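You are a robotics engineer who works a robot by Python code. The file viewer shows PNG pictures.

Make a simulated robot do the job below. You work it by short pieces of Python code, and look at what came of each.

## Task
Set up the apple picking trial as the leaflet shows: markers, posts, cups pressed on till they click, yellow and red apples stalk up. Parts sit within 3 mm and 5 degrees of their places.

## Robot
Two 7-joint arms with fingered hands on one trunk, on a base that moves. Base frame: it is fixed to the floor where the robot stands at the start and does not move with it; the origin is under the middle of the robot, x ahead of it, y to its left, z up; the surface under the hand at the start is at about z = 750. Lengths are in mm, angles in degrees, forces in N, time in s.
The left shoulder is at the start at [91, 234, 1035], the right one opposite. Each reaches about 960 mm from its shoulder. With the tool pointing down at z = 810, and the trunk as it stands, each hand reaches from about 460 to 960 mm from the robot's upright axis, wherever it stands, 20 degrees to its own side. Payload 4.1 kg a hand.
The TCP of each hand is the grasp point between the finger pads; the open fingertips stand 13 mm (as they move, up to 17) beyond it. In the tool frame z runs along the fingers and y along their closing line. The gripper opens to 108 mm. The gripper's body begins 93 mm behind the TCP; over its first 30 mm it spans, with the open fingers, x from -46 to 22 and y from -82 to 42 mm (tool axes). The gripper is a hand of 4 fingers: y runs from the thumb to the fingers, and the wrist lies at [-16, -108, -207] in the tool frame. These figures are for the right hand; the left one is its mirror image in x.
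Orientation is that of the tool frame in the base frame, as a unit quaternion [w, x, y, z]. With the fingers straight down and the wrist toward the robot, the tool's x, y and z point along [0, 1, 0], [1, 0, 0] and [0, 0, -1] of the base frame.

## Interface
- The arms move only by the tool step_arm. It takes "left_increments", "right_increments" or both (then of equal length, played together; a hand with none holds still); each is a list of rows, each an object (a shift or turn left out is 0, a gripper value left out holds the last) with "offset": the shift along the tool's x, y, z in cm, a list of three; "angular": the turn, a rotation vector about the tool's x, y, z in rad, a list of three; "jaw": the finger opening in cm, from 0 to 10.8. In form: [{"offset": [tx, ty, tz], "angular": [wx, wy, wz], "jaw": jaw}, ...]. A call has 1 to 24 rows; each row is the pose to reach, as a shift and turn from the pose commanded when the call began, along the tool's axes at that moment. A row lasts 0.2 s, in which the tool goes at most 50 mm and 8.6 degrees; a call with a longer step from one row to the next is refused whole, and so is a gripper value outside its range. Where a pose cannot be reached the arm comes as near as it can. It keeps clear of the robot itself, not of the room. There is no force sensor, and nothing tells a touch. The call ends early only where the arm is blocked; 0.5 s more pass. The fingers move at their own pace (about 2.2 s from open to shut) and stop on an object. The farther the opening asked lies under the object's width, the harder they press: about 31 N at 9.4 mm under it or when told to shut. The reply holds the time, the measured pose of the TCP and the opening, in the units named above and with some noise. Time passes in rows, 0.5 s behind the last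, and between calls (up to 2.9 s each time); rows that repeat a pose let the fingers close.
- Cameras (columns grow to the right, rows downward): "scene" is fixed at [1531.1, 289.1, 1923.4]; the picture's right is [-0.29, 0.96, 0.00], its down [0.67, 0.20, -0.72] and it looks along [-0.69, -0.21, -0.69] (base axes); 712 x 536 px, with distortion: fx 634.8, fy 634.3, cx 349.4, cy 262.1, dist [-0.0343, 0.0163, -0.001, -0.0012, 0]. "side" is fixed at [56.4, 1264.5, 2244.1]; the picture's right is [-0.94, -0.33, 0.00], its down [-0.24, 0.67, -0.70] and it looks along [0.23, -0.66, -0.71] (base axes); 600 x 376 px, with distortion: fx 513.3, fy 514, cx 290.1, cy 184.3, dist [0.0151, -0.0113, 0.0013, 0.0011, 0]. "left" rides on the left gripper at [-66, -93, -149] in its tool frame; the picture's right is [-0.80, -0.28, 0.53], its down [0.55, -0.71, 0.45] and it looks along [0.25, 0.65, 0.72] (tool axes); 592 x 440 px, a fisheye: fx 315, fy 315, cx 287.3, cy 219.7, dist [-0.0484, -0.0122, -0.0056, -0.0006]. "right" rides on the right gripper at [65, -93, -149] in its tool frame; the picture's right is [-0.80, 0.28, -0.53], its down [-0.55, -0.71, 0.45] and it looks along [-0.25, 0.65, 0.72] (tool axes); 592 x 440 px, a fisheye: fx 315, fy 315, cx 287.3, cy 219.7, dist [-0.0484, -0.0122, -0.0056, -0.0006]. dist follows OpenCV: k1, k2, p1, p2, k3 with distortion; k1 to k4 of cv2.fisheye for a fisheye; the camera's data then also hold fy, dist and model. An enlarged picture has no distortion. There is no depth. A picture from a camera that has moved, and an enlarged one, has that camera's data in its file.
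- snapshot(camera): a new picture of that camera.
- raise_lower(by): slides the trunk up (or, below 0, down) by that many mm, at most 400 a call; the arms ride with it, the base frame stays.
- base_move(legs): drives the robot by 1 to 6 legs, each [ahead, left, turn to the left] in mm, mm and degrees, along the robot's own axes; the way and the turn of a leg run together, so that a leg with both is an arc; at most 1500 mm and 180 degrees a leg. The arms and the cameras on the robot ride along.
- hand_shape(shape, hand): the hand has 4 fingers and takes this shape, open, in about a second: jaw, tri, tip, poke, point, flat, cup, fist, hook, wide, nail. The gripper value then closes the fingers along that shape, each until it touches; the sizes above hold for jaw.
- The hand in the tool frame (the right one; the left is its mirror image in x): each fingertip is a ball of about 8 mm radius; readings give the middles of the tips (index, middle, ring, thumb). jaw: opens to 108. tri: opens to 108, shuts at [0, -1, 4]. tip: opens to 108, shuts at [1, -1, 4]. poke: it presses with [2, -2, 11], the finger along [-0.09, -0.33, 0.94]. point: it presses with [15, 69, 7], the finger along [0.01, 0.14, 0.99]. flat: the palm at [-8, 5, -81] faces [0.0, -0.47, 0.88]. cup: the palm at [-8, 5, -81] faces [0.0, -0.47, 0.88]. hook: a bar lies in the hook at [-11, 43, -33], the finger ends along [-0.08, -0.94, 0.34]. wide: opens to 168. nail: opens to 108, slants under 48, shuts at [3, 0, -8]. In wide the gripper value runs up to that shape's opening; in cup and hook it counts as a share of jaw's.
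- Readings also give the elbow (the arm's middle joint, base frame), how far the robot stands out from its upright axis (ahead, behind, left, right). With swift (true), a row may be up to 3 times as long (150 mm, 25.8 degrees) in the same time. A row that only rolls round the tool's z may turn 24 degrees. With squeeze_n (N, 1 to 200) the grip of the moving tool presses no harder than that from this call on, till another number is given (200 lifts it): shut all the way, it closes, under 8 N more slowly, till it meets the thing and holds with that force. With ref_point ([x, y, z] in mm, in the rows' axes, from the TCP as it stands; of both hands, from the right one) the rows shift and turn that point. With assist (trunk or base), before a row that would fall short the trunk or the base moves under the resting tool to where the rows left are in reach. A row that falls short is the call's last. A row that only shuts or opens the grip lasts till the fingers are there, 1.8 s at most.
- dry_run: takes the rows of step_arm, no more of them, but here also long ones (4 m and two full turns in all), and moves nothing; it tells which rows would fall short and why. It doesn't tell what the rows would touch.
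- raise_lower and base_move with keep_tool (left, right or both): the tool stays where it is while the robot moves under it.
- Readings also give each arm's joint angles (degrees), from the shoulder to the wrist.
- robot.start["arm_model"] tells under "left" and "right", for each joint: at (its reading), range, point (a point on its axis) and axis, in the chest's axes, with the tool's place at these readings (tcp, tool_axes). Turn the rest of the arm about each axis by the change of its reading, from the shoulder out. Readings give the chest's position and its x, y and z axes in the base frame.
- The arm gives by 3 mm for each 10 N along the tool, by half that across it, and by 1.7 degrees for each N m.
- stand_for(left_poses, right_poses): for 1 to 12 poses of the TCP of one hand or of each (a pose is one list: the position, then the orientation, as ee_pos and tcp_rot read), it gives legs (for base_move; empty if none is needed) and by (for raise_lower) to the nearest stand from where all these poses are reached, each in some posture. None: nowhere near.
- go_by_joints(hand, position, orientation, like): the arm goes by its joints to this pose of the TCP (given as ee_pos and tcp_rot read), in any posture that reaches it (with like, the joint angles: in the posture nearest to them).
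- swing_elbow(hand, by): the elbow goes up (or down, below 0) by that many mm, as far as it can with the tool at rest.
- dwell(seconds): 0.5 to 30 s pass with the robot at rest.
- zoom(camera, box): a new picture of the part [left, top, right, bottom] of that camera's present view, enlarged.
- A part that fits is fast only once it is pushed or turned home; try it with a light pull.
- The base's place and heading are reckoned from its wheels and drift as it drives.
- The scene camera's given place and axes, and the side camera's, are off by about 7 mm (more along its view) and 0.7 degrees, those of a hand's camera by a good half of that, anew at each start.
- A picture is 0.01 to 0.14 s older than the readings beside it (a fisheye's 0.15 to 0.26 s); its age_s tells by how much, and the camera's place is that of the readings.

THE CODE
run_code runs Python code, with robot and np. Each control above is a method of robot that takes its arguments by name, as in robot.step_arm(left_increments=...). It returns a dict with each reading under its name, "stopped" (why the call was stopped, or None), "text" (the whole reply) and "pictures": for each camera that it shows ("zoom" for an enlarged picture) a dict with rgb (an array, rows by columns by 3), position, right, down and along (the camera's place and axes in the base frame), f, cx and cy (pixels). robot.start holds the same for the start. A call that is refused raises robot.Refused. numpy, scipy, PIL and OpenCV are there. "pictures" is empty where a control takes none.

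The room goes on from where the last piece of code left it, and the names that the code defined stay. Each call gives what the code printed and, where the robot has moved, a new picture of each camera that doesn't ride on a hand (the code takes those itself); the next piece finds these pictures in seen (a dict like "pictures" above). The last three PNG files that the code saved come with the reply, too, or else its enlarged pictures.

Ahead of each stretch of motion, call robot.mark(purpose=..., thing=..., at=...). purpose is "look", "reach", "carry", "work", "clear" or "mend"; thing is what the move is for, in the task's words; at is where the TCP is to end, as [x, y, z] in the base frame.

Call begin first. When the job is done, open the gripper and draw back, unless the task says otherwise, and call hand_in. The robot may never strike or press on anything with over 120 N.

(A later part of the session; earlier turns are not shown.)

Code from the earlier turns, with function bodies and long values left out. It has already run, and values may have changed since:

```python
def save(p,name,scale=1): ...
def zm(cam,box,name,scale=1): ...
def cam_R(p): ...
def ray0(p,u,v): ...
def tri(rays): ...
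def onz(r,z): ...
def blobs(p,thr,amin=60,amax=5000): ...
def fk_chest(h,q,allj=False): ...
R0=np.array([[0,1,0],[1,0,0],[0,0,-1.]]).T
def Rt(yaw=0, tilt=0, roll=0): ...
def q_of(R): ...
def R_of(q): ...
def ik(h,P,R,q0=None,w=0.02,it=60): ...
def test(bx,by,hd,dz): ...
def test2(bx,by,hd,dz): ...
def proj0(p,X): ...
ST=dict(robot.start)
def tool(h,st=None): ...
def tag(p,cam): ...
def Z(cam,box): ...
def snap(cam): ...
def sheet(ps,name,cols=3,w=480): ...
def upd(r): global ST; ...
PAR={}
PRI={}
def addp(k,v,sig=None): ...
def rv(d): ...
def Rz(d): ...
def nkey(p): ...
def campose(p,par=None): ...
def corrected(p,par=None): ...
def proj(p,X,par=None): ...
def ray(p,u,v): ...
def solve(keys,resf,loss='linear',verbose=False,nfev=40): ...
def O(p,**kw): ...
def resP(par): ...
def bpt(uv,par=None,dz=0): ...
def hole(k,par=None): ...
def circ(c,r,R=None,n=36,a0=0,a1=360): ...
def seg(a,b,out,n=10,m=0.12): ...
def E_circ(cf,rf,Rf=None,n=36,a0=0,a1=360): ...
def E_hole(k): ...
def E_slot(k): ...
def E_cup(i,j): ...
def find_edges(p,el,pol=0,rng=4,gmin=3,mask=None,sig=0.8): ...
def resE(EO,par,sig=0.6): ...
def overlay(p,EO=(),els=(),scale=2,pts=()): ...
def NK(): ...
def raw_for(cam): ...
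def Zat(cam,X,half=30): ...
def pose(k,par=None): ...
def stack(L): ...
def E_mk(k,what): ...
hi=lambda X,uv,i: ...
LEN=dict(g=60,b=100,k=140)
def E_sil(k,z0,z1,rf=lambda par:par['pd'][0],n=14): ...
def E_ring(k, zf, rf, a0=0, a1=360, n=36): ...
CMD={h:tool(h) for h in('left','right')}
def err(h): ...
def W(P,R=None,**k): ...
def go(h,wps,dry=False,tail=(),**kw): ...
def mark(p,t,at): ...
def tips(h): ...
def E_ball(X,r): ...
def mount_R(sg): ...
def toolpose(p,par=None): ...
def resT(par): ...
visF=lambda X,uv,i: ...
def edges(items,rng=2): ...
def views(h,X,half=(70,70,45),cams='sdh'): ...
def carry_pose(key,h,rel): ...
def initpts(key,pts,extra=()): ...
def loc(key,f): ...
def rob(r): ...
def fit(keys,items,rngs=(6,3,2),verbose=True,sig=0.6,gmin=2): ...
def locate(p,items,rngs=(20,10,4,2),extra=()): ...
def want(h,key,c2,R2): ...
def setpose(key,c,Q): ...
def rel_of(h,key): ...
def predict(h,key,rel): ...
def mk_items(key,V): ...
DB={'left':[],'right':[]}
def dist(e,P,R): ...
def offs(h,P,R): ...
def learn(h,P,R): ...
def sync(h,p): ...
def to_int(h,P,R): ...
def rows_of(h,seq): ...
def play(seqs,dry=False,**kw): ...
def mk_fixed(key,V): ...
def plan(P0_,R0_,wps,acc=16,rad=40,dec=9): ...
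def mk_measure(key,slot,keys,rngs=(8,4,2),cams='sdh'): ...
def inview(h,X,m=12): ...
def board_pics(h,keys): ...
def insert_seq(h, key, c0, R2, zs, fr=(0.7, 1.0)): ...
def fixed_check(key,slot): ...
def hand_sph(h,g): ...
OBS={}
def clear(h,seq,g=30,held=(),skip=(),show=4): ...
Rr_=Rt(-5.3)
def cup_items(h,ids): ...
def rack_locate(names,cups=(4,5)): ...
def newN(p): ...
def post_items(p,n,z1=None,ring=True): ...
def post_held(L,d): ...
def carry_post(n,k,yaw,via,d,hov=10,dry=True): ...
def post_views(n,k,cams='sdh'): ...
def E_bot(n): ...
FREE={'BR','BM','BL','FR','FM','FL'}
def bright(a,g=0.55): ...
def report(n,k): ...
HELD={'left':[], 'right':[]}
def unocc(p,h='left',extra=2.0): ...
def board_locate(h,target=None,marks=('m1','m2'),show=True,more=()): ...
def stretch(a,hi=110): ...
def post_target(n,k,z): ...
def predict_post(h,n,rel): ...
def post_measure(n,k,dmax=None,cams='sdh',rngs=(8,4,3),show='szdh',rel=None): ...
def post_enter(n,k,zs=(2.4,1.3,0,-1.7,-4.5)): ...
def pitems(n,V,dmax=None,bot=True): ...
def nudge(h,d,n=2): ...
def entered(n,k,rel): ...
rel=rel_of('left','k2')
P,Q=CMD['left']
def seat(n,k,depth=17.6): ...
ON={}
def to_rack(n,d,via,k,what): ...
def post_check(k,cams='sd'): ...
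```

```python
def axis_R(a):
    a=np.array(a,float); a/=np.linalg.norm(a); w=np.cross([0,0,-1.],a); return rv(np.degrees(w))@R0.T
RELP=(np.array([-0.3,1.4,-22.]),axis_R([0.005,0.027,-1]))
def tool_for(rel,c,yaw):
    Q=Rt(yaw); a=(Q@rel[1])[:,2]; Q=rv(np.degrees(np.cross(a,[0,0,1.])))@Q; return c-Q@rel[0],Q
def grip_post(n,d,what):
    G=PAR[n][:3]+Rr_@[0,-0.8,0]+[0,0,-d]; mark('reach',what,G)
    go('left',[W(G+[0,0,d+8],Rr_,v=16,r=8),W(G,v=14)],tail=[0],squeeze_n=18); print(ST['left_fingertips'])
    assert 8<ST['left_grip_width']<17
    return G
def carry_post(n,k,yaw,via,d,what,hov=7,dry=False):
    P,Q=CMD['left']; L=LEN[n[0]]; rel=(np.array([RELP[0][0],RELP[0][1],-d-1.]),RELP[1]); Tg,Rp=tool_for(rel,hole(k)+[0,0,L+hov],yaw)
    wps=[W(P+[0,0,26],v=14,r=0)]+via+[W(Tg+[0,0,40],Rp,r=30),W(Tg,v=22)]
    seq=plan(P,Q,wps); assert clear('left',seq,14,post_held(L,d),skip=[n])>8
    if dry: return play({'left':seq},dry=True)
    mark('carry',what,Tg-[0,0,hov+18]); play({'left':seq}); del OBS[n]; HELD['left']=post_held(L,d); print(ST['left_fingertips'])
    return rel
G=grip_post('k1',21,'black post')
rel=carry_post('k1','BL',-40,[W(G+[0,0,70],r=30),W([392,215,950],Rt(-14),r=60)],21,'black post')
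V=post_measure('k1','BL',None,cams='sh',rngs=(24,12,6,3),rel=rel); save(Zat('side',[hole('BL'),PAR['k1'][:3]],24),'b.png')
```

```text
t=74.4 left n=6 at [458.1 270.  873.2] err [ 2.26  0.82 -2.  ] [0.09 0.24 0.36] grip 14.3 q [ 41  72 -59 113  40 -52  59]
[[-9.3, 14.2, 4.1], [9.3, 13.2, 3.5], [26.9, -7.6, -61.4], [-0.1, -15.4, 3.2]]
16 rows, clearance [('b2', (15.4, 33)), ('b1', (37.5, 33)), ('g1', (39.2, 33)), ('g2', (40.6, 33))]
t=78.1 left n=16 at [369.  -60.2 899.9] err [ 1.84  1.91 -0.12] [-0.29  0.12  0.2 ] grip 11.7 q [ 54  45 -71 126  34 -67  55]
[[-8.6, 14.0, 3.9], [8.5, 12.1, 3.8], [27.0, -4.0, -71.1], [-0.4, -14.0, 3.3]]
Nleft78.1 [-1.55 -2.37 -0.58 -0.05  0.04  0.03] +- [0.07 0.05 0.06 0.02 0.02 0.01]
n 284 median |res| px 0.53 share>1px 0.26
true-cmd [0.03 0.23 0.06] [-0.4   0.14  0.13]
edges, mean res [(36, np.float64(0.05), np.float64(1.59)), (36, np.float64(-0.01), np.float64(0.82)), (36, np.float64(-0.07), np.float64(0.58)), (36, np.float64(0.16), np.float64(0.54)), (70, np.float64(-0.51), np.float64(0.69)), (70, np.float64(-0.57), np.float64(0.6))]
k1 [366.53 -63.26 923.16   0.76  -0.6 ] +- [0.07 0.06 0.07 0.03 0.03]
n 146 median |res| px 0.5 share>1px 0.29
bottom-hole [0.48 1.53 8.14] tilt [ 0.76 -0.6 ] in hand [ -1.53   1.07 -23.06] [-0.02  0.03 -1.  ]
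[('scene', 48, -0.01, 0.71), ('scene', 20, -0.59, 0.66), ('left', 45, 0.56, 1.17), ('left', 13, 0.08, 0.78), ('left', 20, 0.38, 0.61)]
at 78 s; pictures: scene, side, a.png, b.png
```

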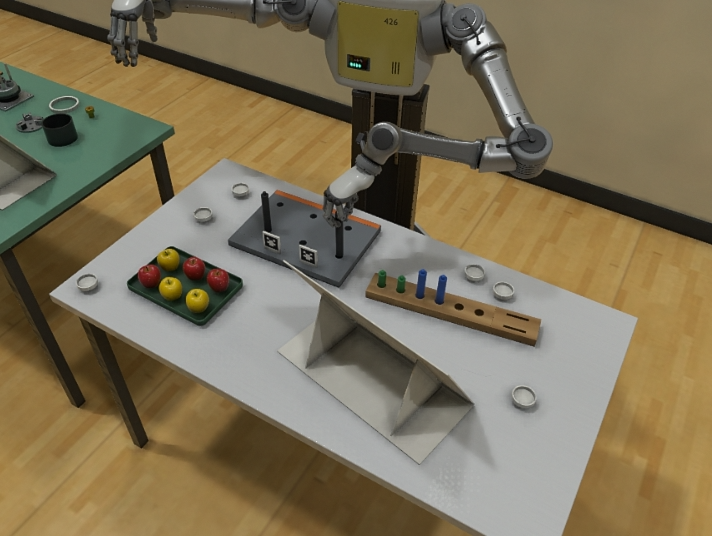

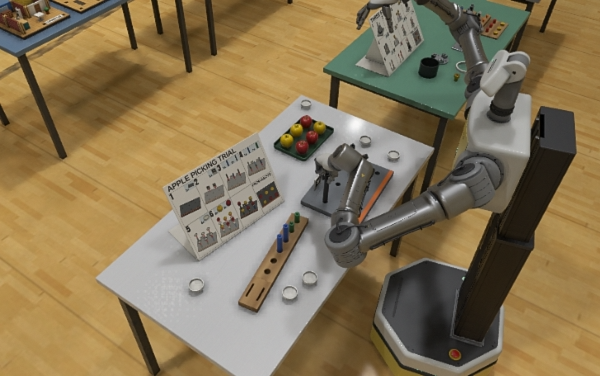

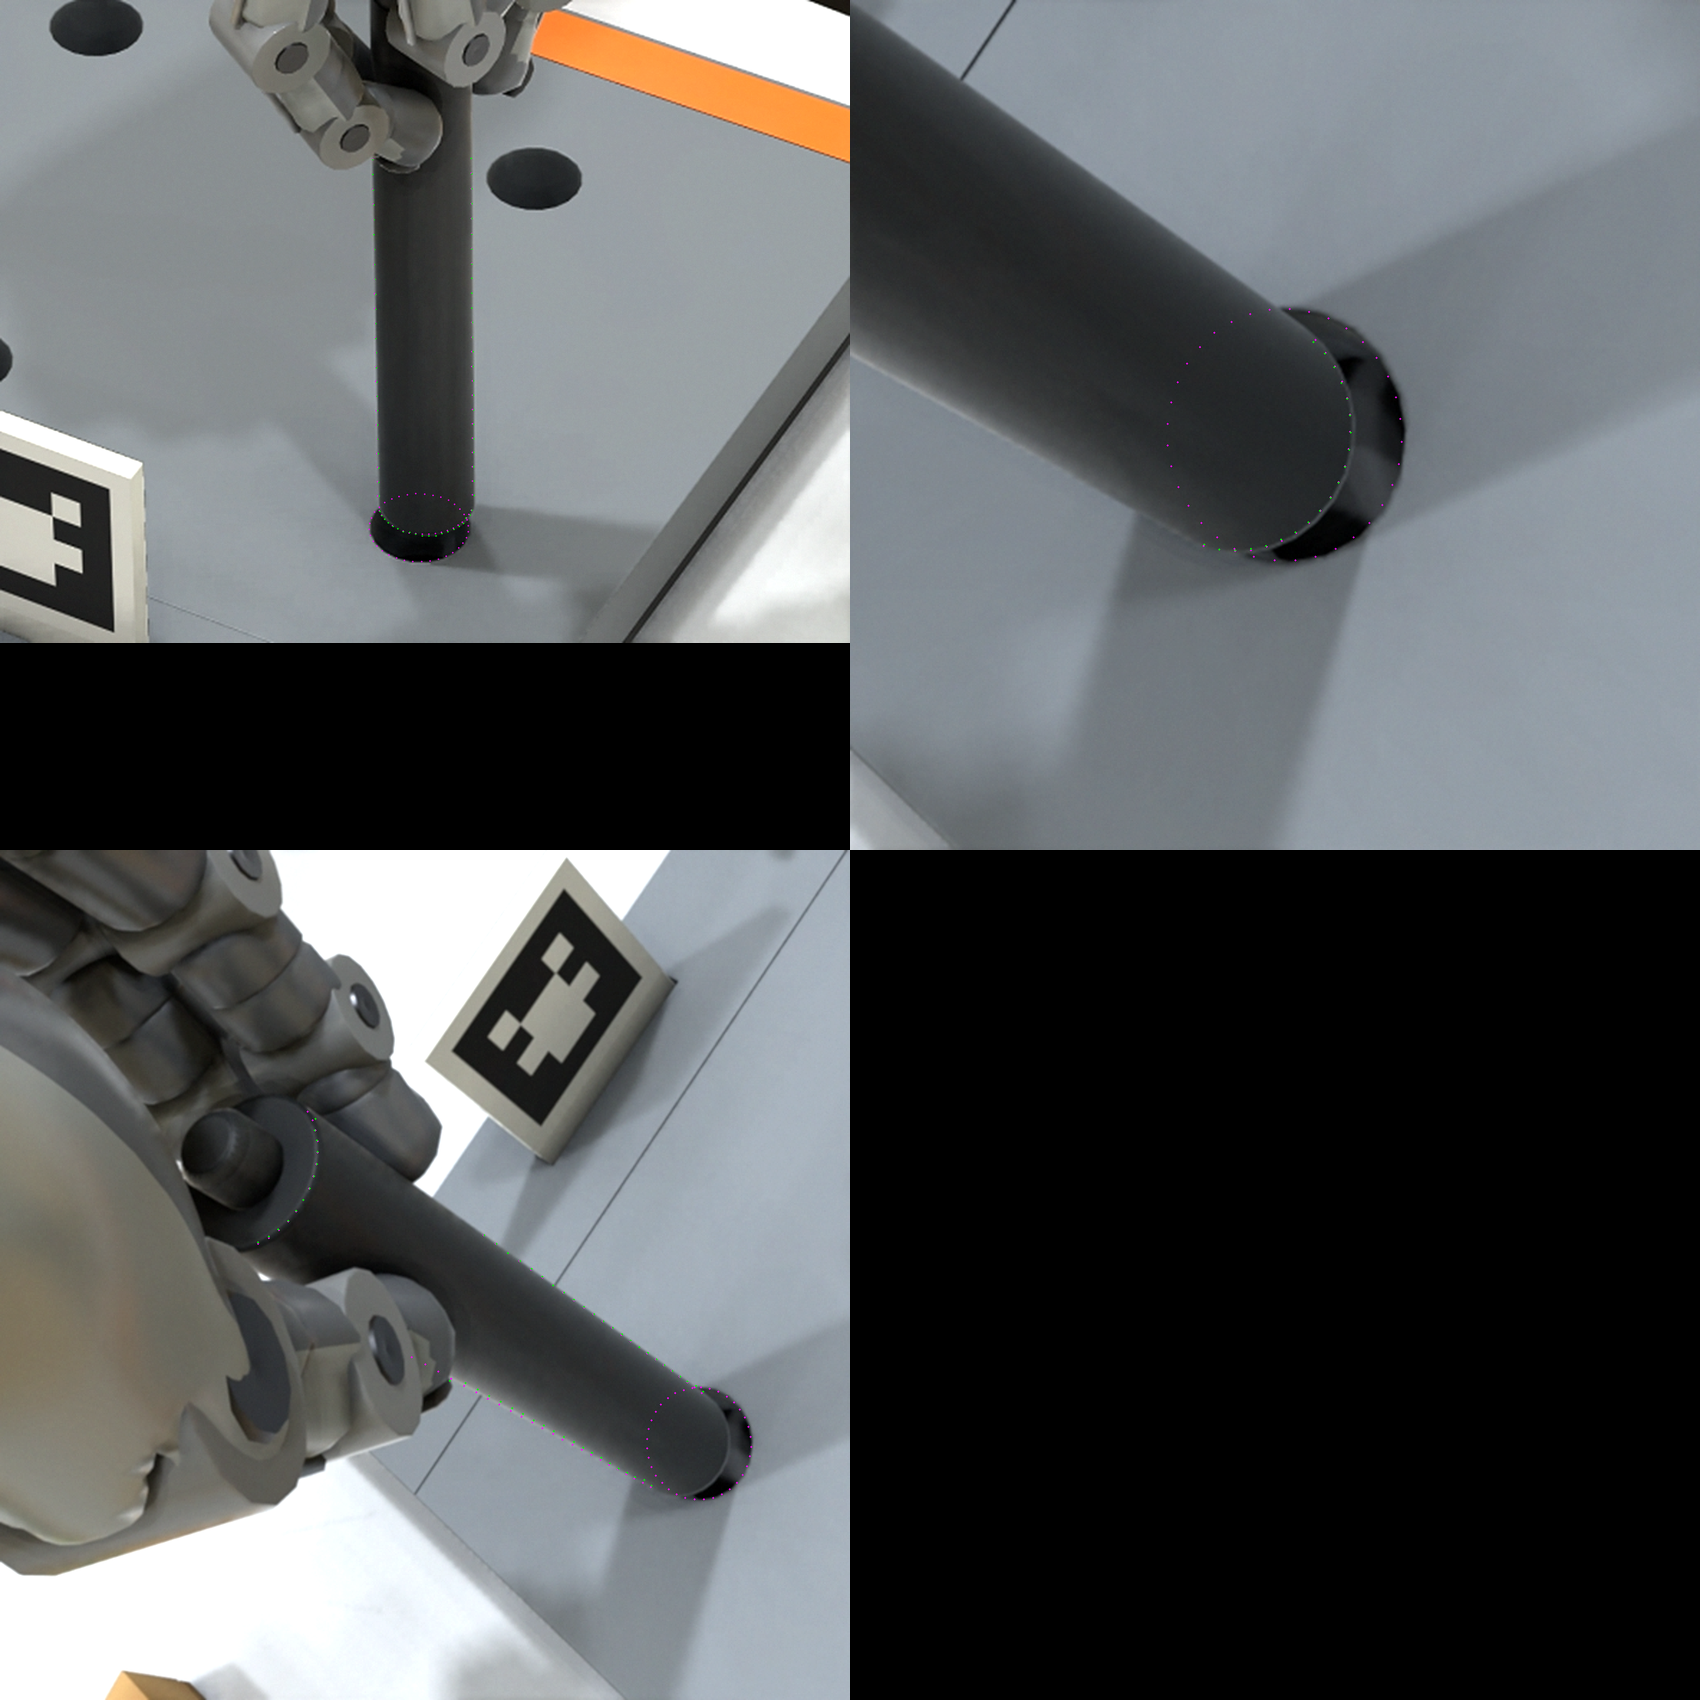

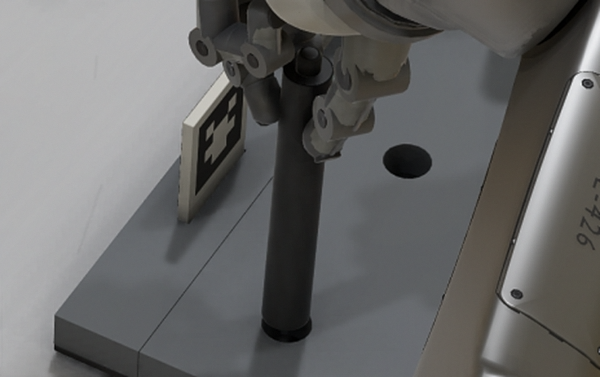

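```python
V=post_measure('k1','BL',None,rngs=(5,4,3))
def bottom(n,k): c,R=pose(n); return c-R[:,2]*PAR['L'+n[0]][0]-hole(k)
def to_mouth(n,k,z=2.0,tiltmax=1.3):
    rel=rel_of('left',n); b=bottom(n,k); P,Q=CMD['left']
    if np.linalg.norm(PAR[n][3:5])>tiltmax: P2,Q2=want('left',n,*post_target(n,k,z))
    else: P2,Q2=P-b+[0,0,z],Q
    go('left',[W(P2,Q2,v=10)],tail=[None]); return rel
rel=to_mouth('k1','BL')
V=post_measure('k1','BL',None,rngs=(6,4,3),rel=rel,show='szd')
```

```text
Nleft78.1 [-1.63 -2.34 -0.57 -0.06  0.02  0.03] +- [0.06 0.05 0.06 0.02 0.02 0.01]
n 283 median |res| px 0.51 share>1px 0.19
true-cmd [-0.08  0.03  0.02] [-0.   -0.02  0.  ]
edges, mean res [(35, np.float64(-0.04), np.float64(1.63)), (36, np.float64(0.03), np.float64(0.73)), (36, np.float64(-0.03), np.float64(0.55)), (36, np.float64(0.2), np.float64(0.54)), (70, np.float64(-0.51), np.float64(0.61)), (70, np.float64(-0.58), np.float64(0.57))]
k1 [366.64 -63.38 922.95   0.81  -0.55] +- [0.06 0.06 0.05 0.03 0.03]
n 214 median |res| px 0.43 share>1px 0.18
bottom-hole [0.48 1.55 7.93] tilt [ 0.81 -0.55] in hand [ -1.52   1.3  -22.83] [-0.02  0.03 -1.  ]
[('scene', 48, 0.04, 0.46), ('scene', 19, -0.28, 0.45), ('side', 47, 0.01, 0.56), ('side', 19, -0.62, 0.59), ('left', 47, 0.52, 1.11), ('left', 14, 0.23, 0.85), ('left', 20, 0.77, 0.58)]
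t=79.2 left n=3 at [370.3 -62.3 892.3] err [ 3.67  1.1  -1.87] [ 0.12 -0.    0.06] grip 11.7 q [ 54  44 -71 126  33 -66  55]
Nleft79.2 [-3.35 -1.25  1.78 -0.1   0.05 -0.07] +- [0.06 0.04 0.06 0.02 0.02 0.01]
n 284 median |res| px 0.52 share>1px 0.22
true-cmd [ 0.8   0.71 -1.23] [-0.02 -0.02 -0.  ]
edges, mean res [(36, np.float64(0.06), np.float64(1.76)), (36, np.float64(0.01), np.float64(0.68)), (36, np.float64(0.01), np.float64(0.49)), (36, np.float64(0.17), np.float64(0.57)), (70, np.float64(-0.49), np.float64(0.69)), (70, np.float64(-0.6), np.float64(0.6))]
k1 [366.67 -64.53 915.93   0.91  -0.7 ] +- [0.07 0.06 0.08 0.04 0.03]
n 202 median |res| px 0.62 share>1px 0.36
bottom-hole [0.86 0.64 0.92] tilt [ 0.91 -0.7 ] in hand [ -1.94   1.29 -22.97] [-0.02  0.03 -1.  ]
[('scene', 48, -0.07, 0.47), ('scene', 20, -2.52, 0.19), ('side', 47, -0.1, 1.17), ('side', 15, -1.08, 1.42), ('left', 44, 0.72, 0.54), ('left', 14, 0.6, 1.09), ('left', 14, 0.24, 0.67)]
at 79 s; pictures: scene, side, a.png
```

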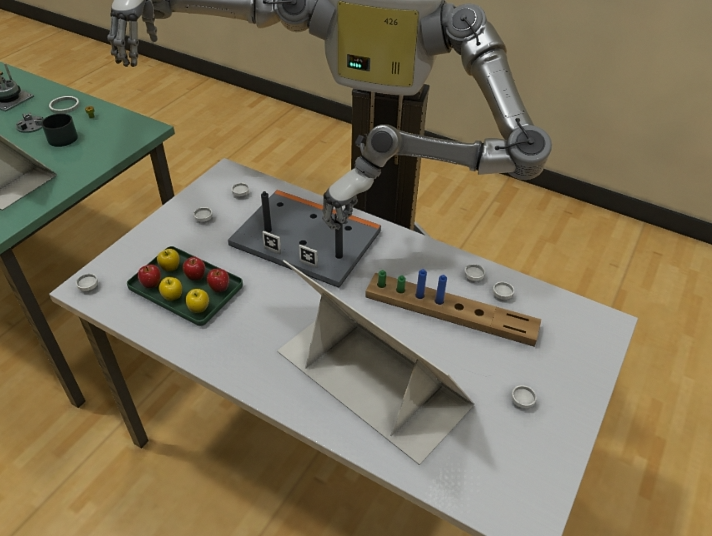

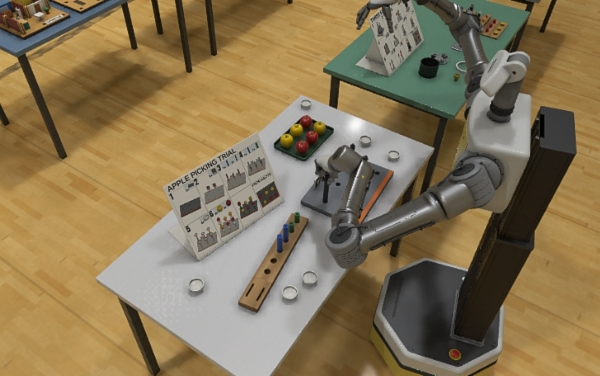

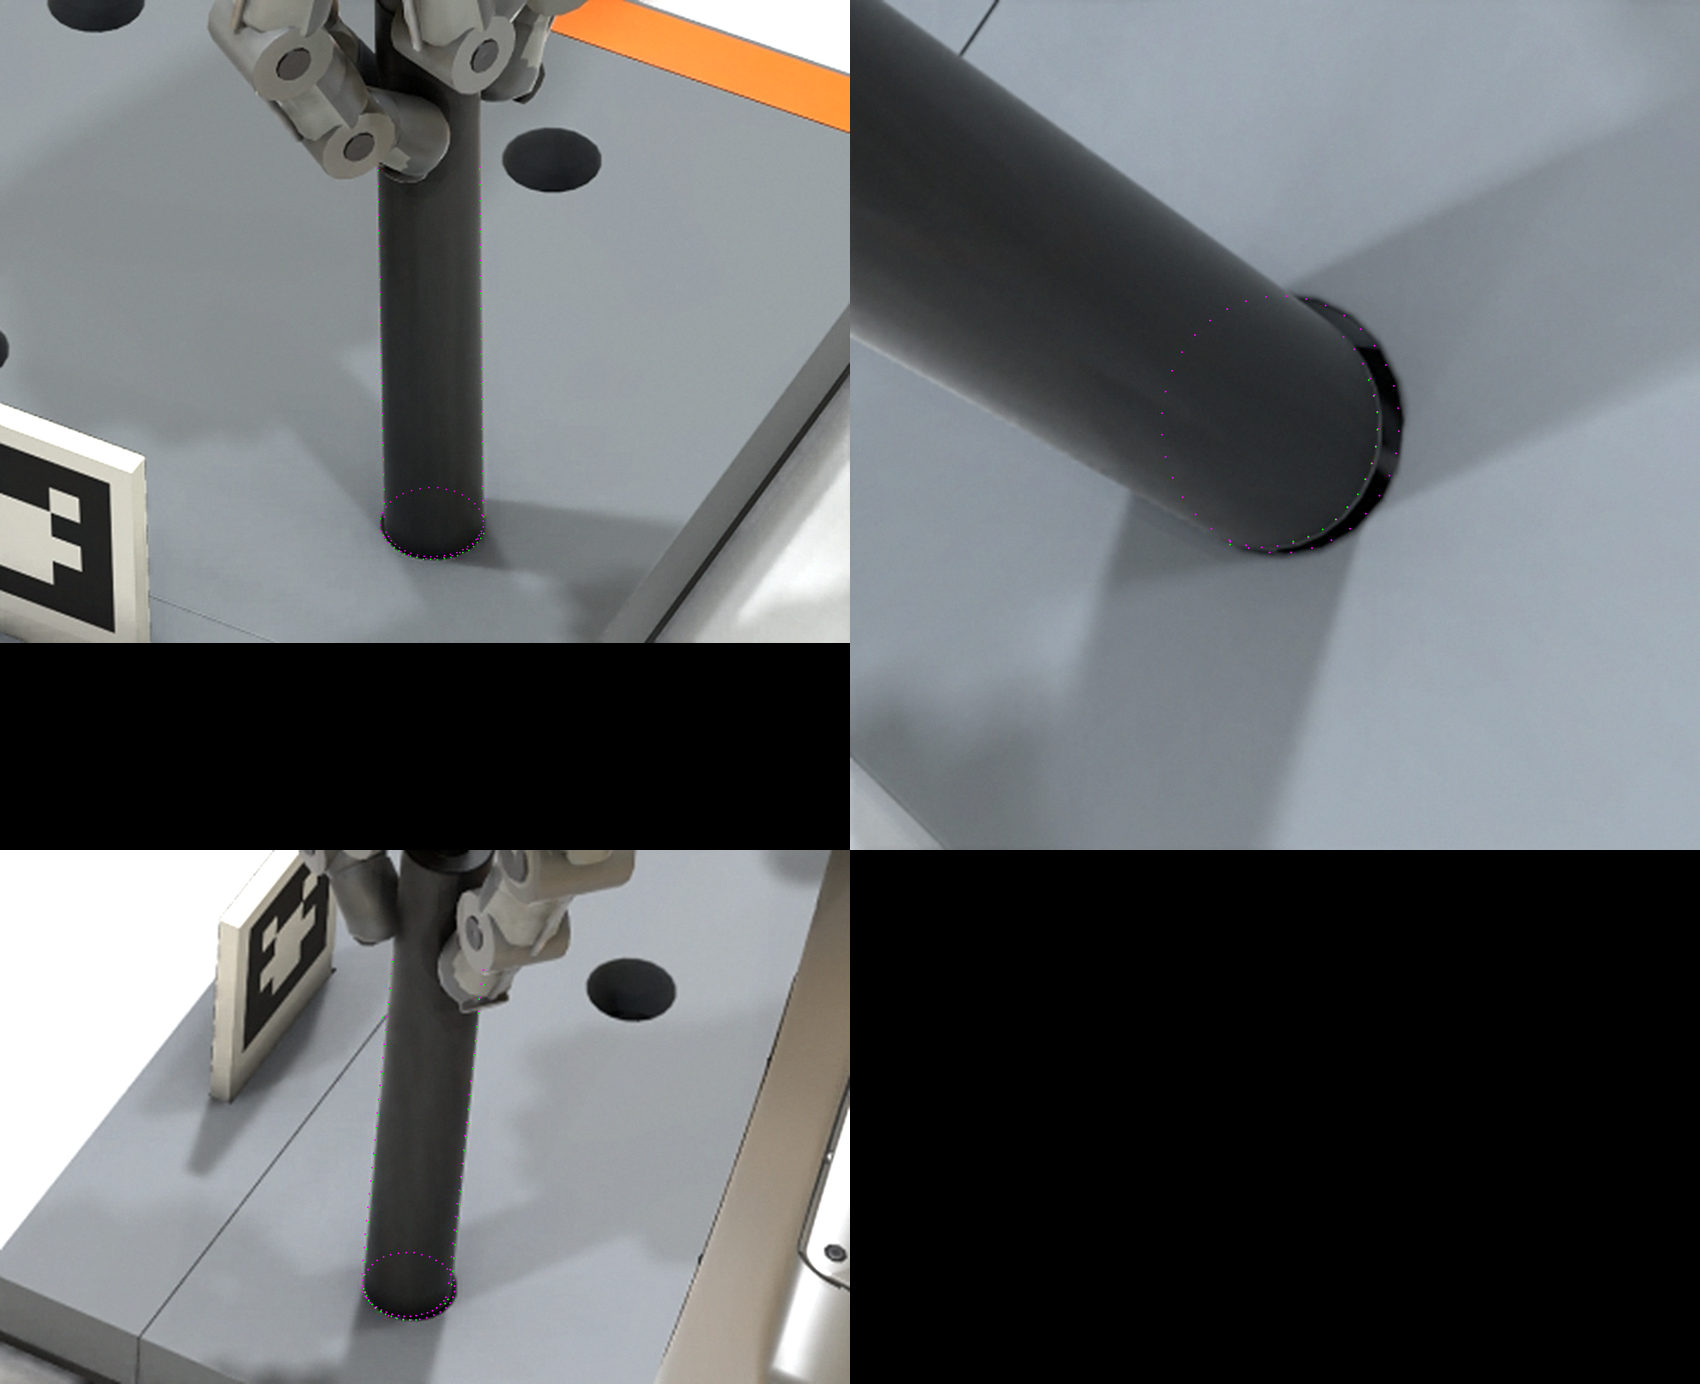

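```python
def enter(n,k,depth=2.4,b=None):
    rel=rel_of('left',n); b=bottom(n,k) if b is None else np.array(b); P,Q=CMD['left']; tot=b[2]+depth
    zs=[max(0,b[2]-0.9)*0.6,max(0.2,b[2]-0.5),b[2]+0.4,b[2]+1.3,tot]; fr=[0.75,1,1,1,1]
    play({'left':[(P+[-b[0]*f,-b[1]*f,-z],Q,None) for f,z in zip(fr,zs)]})
    return entered(n,k,rel)
enter('k1','BL')
```

```text
t=80.7 left n=5 at [369.  -61.5 890.2] err [2.42 1.84 0.58] [0.14 0.02 0.06] grip 11.1 q [ 53  44 -71 126  32 -66  55]
Nleft80.7 [-1.34 -0.74  0.82 -0.01  0.01 -0.03] +- [0.06 0.04 0.06 0.02 0.02 0.01]
n 282 median |res| px 0.57 share>1px 0.22
true-cmd [-0.14 -0.65  0.91] [ 0.04  0.03 -0.  ]
edges, mean res [(34, np.float64(-0.07), np.float64(1.78)), (36, np.float64(-0.02), np.float64(0.72)), (36, np.float64(-0.02), np.float64(0.57)), (36, np.float64(0.25), np.float64(0.51)), (70, np.float64(-0.49), np.float64(0.74)), (70, np.float64(-0.61), np.float64(0.62))]
at 81 s; pictures: scene, side, a.png
```

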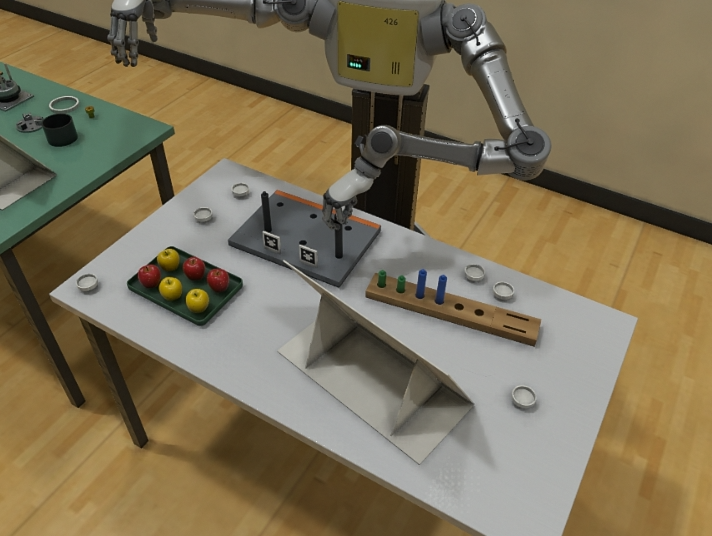

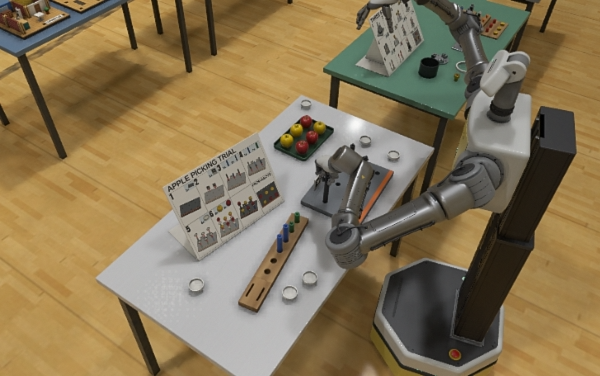

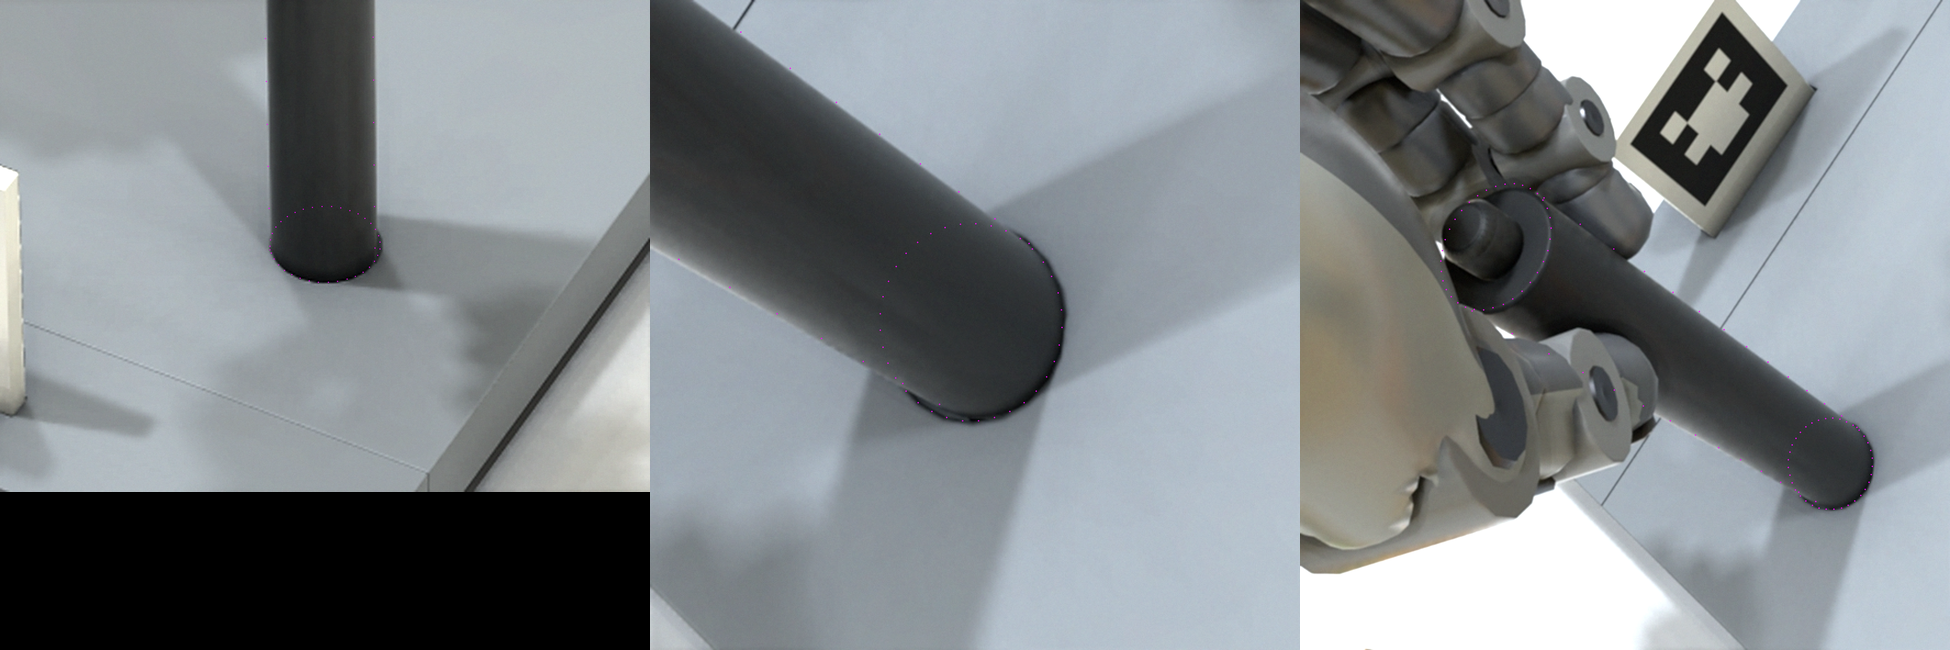

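```python
seat('k1','BL')
to_rack('b2',21,[W([415,110,965],Rt(-18),r=60)],'BL','blue post')
post_check('BL'); rack_locate(['b2','b1','g2','g1'])
```

```text
t=82.0 left n=4 at [369.7 -59.7 874.5] err [1.7  1.77 0.09] [ 0.49 -0.3   0.06] grip 11.5 q [ 52  44 -71 124  31 -64  54]
15 rows, clearance [('b2', (15.0, 0)), ('b1', (32.9, 0)), ('sL', (50.0, 6)), ('g2', (92.4, 0))]
t=86.3 left n=15 at [452.  220.9 884.7] err [0.72 1.51 0.5 ] [-0.32  0.18  0.36] grip 38.9 q [ 44  69 -61 117  38 -58  64]
BL top-hole [ -0.21   0.35 122.27] tilt [-0.02  0.12] [28, 35, 23, 35]
Nleft86.3 [-2.65 -1.57  2.65  0.03 -0.1  -0.01] +- [0.06 0.03 0.07 0.02 0.05 0.02]
n 253 median |res| px 0.35 share>1px 0.19
true-cmd [0.44 0.4  3.45] [-0.17 -0.04  0.19]
at 86 s; pictures: scene, side, a.png, b.png
```

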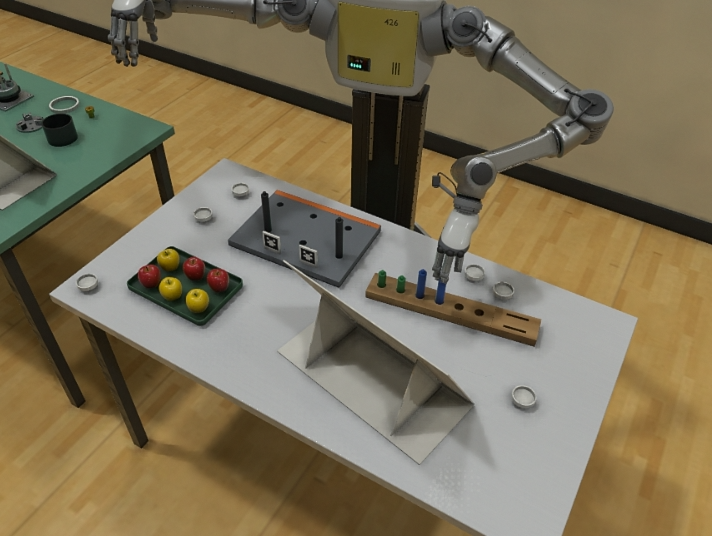

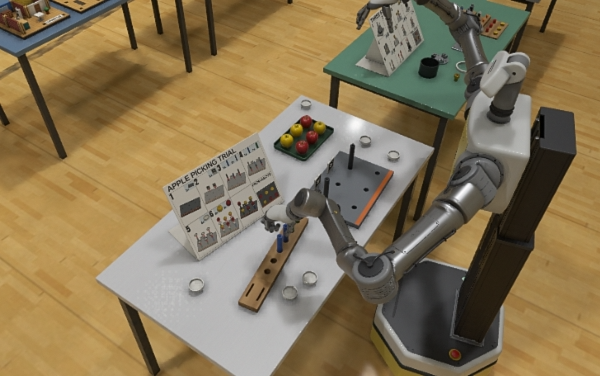

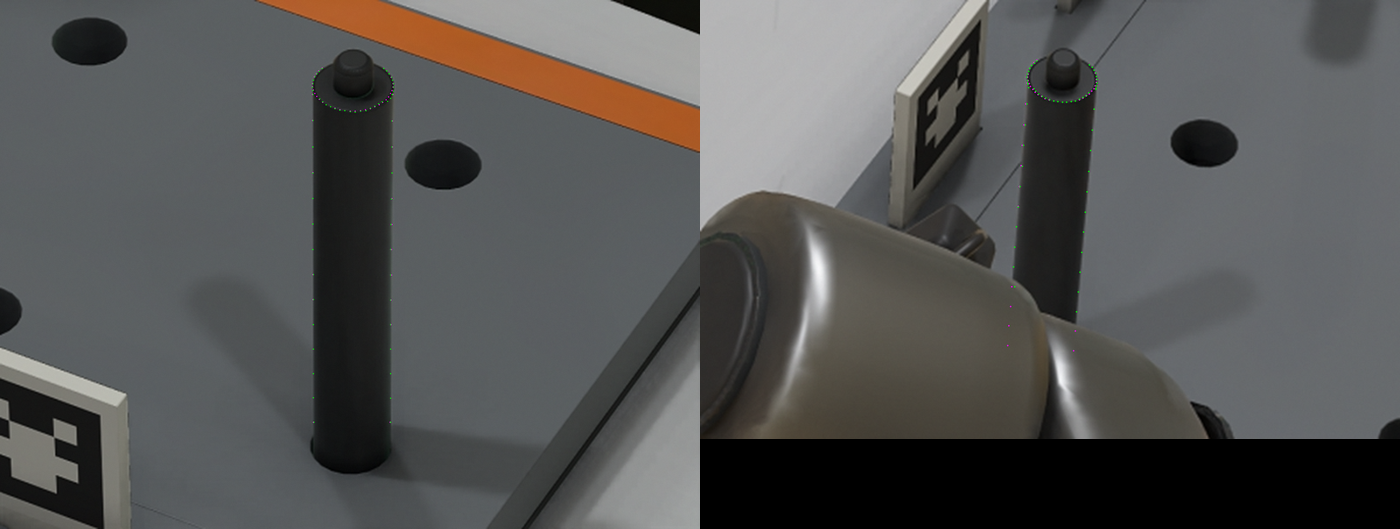

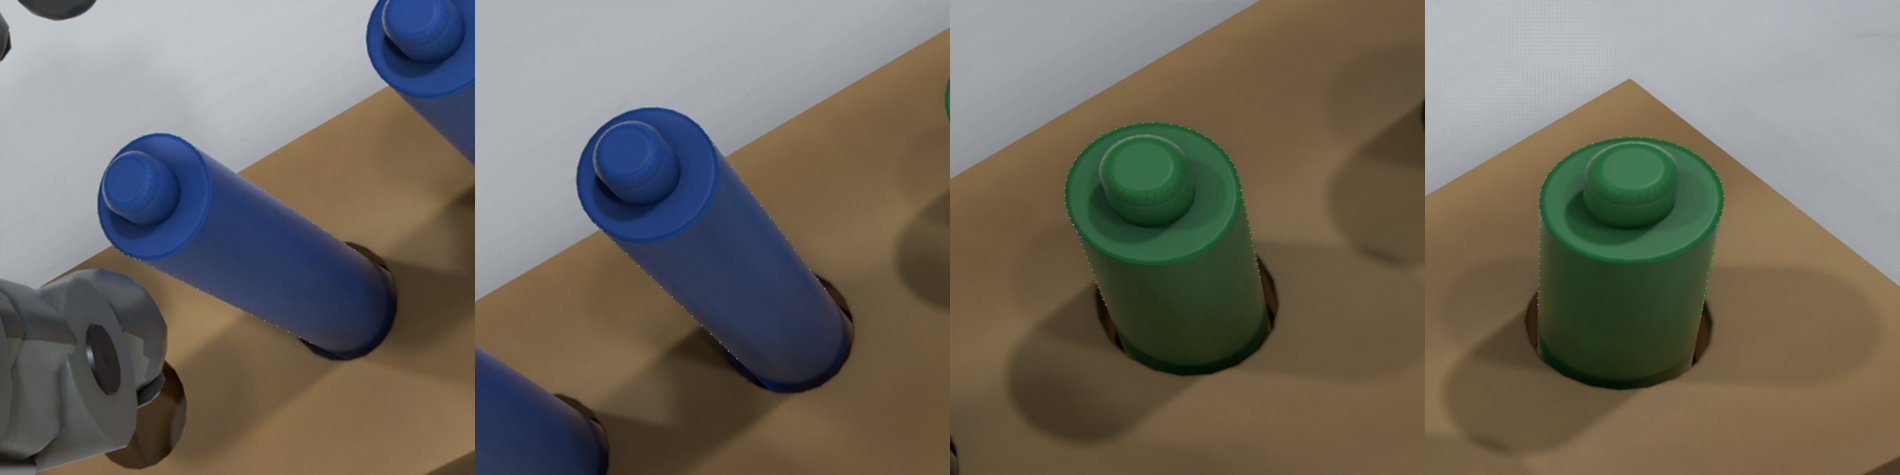

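```python
RELP=(np.array([-0.8,1.3,-22.]),axis_R([-0.005,0.027,-1]))
G=grip_post('b2',21,'blue post')
rel=carry_post('b2','BM',-35,[W(G+[0,0,75],r=30),W([385,175,935],Rt(-12),r=50),W([305,-55,940],Rt(-30),r=60)],21,'blue post')
V=post_measure('b2','BM',None,cams='sh',rngs=(24,12,6,3),rel=rel); save(Zat('side',[hole('BM'),PAR['b2'][:3]],24),'b.png')
```

```text
t=89.3 left n=7 at [451.8 219.2 831.7] err [ 0.52 -0.19 -3.5 ] [0.26 0.39 0.19] grip 10.4 q [ 40  65 -62 113  32 -56  64]
[[-9.1, 10.6, 4.5], [10.0, 11.6, 5.0], [26.6, -7.0, -62.4], [-0.2, -16.1, 2.6]]
18 rows, clearance [('b1', (19.1, 32)), ('BL', (24.5, 5)), ('sR', (46.0, 6)), ('sL', (48.0, 6))]
t=93.5 left n=18 at [ 349.5 -169.1  859.8] err [ 3.58  0.77 -0.21] [-0.14  0.05 -0.23] grip 8.6 q [ 56  28 -77 118  24 -74  67]
[[-9.7, 9.3, 5.2], [9.2, 11.5, 4.2], [28.7, -4.6, -70.9], [0.5, -15.2, 2.9]]
Nleft93.5 [-2.75 -2.29  0.41 -0.1   0.07  0.04] +- [0.09 0.11 0.12 0.09 0.05 0.01]
n 142 median |res| px 0.4 share>1px 0.13
true-cmd [ 0.01 -0.13  0.18] [-0.33  0.15 -0.3 ]
edges, mean res [(36, np.float64(-0.16), np.float64(0.48)), (36, np.float64(0.16), np.float64(0.57)), (70, np.float64(-0.67), np.float64(0.53))]
b2 [ 346.89 -168.01  882.12   -0.61    1.16] +- [0.07 0.06 0.08 0.05 0.07]
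n 130 median |res| px 0.58 share>1px 0.38
bottom-hole [-1.24  1.77  7.1 ] tilt [-0.61  1.16] in hand [  1.93   0.25 -21.95] [ 0.01  0.04 -1.  ]
[('scene', 48, -0.21, 1.17), ('scene', 20, -0.32, 0.56), ('left', 42, 0.72, 1.25), ('left', 14, -0.05, 0.66), ('left', 6, 1.88, 1.66)]
at 94 s; pictures: scene, side, a.png, b.png
```

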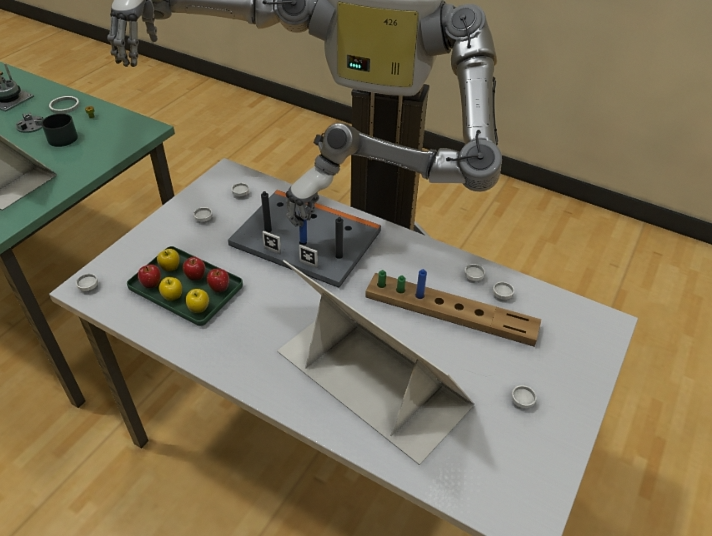

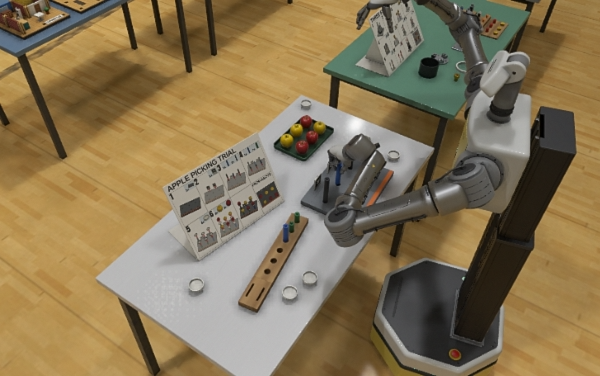

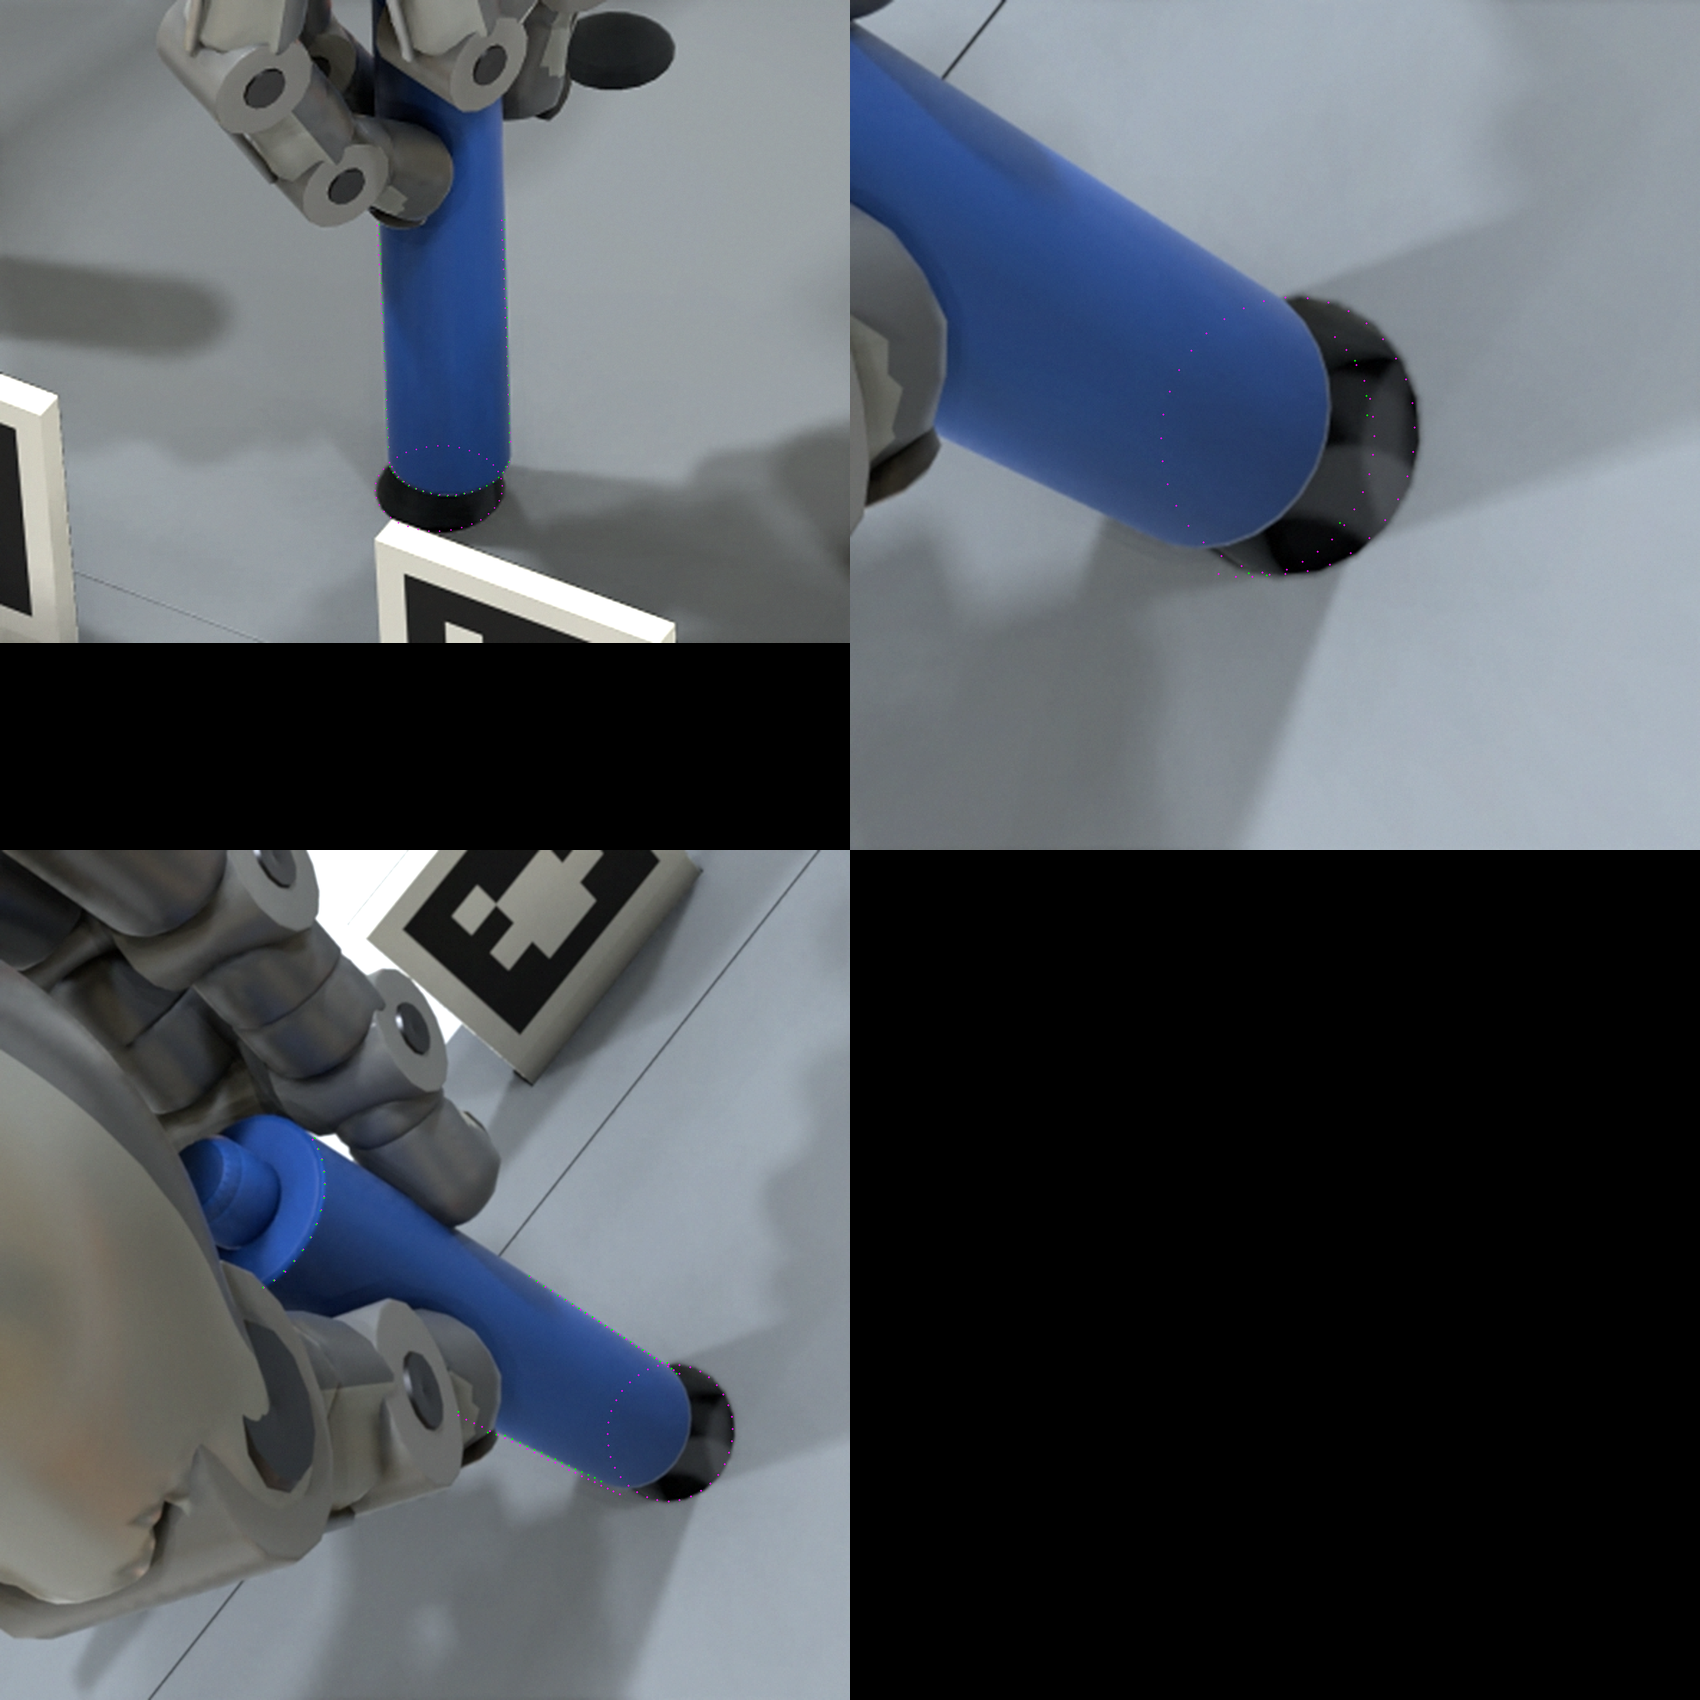

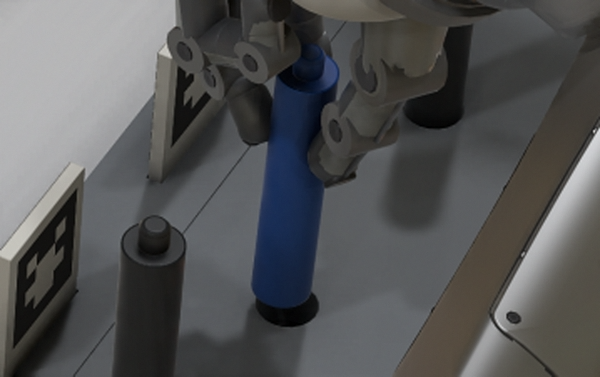

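```python
def chroma(p,n):
    a=p['rgb'].astype(float); c=(a[...,2]-a[...,0] if n[0]=='b' else a[...,1]-a[...,0])/(a.sum(2)/3+15)*120
    q=dict(p); q['rgb']=np.repeat(np.clip(c,0,255)[...,None],3,2).astype(np.uint8); return q
def post_measure(n,k,dmax=None,cams='sdh',rngs=(5,3),show='szdh',rel=None,coarse=(40,20,8),more=()):
    rel=rel or rel_of('left',n)
    board_locate('left',k,show=False,more=more); predict_post('left',n,rel); c,R=pose(n); L=PAR['L'+n[0]][0]
    V=views('left',[hole(k),c-R[:,2]*min(35,L-40)],(24,24,24),cams.replace('h',''))
    V['h']=Zat('left',[hole(k),c],26); V['z']=Zat('left',[hole(k),c-R[:,2]*L],19)
    if coarse:
        C={j:chroma(V[j],n) for j in V}; its=[(it[0],it[1],-1)+tuple(it[3:]) for it in pitems(n,C,dmax) if not(it[0] is C['h'] and len(it)==3)]
        fit([n],its,coarse,gmin=3,verbose=False)
    its=[]
    for it in pitems(n,V,dmax):
        m1=unocc(it[0],'left',1.0) if not(it[0] is V['h'] and len(it)==3) else (lambda X,uv,i:True); m2=it[3] if len(it)>3 else (lambda X,uv,i:True)
        its.append((it[0],it[1],it[2],(lambda a,b:lambda X,uv,i:a(X,uv,i) and b(X,uv,i))(m1,m2)))
    EO=fit([n],its,rngs,gmin=1); report(n,k)
    print([(m['p']['cam'],len(m['idx']),float(resE([m],PAR,1).mean().round(2)),float(resE([m],PAR,1).std().round(2))) for m in EO if len(m['idx'])])
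    sheet([stretch(overlay(V[j],EO,[E_hole(k)]),170) for j in show if j in V],'a.png',2,800)
    return V
_un=unocc
def unocc(p,h='left',extra=2.0):
    keep=HELD[h]
    if extra<=1.0: HELD[h]=[]
    m=_un(p,h,extra); HELD[h]=keep; return m
V=post_measure('b2','BM')
```

```text
Nleft93.5 [-2.82 -2.22  0.37 -0.15  0.03  0.03] +- [0.08 0.11 0.11 0.09 0.05 0.01]
n 142 median |res| px 0.36 share>1px 0.13
true-cmd [-0.07  0.07 -0.04] [-0.05 -0.04 -0.01]
edges, mean res [(36, np.float64(-0.1), np.float64(0.42)), (36, np.float64(0.25), np.float64(0.56)), (70, np.float64(-0.68), np.float64(0.53))]
b2 [ 346.29 -167.74  883.97   -0.89   -1.04] +- [0.08 0.1  0.05 0.07 0.05]
n 155 median |res| px 0.27 share>1px 0.13
bottom-hole [2.   1.54 8.96] tilt [-0.89 -1.04] in hand [  1.76  -0.22 -23.86] [-0.01  0.01 -1.  ]
[('scene', 9, 0.51, 4.53), ('scene', 12, 0.11, 1.63), ('side', 45, 0.05, 0.42), ('side', 20, 0.27, 0.31), ('left', 41, -0.12, 0.18), ('left', 8, -1.47, 1.4), ('left', 20, -0.22, 0.33)]
at 94 s; pictures: a.png
```

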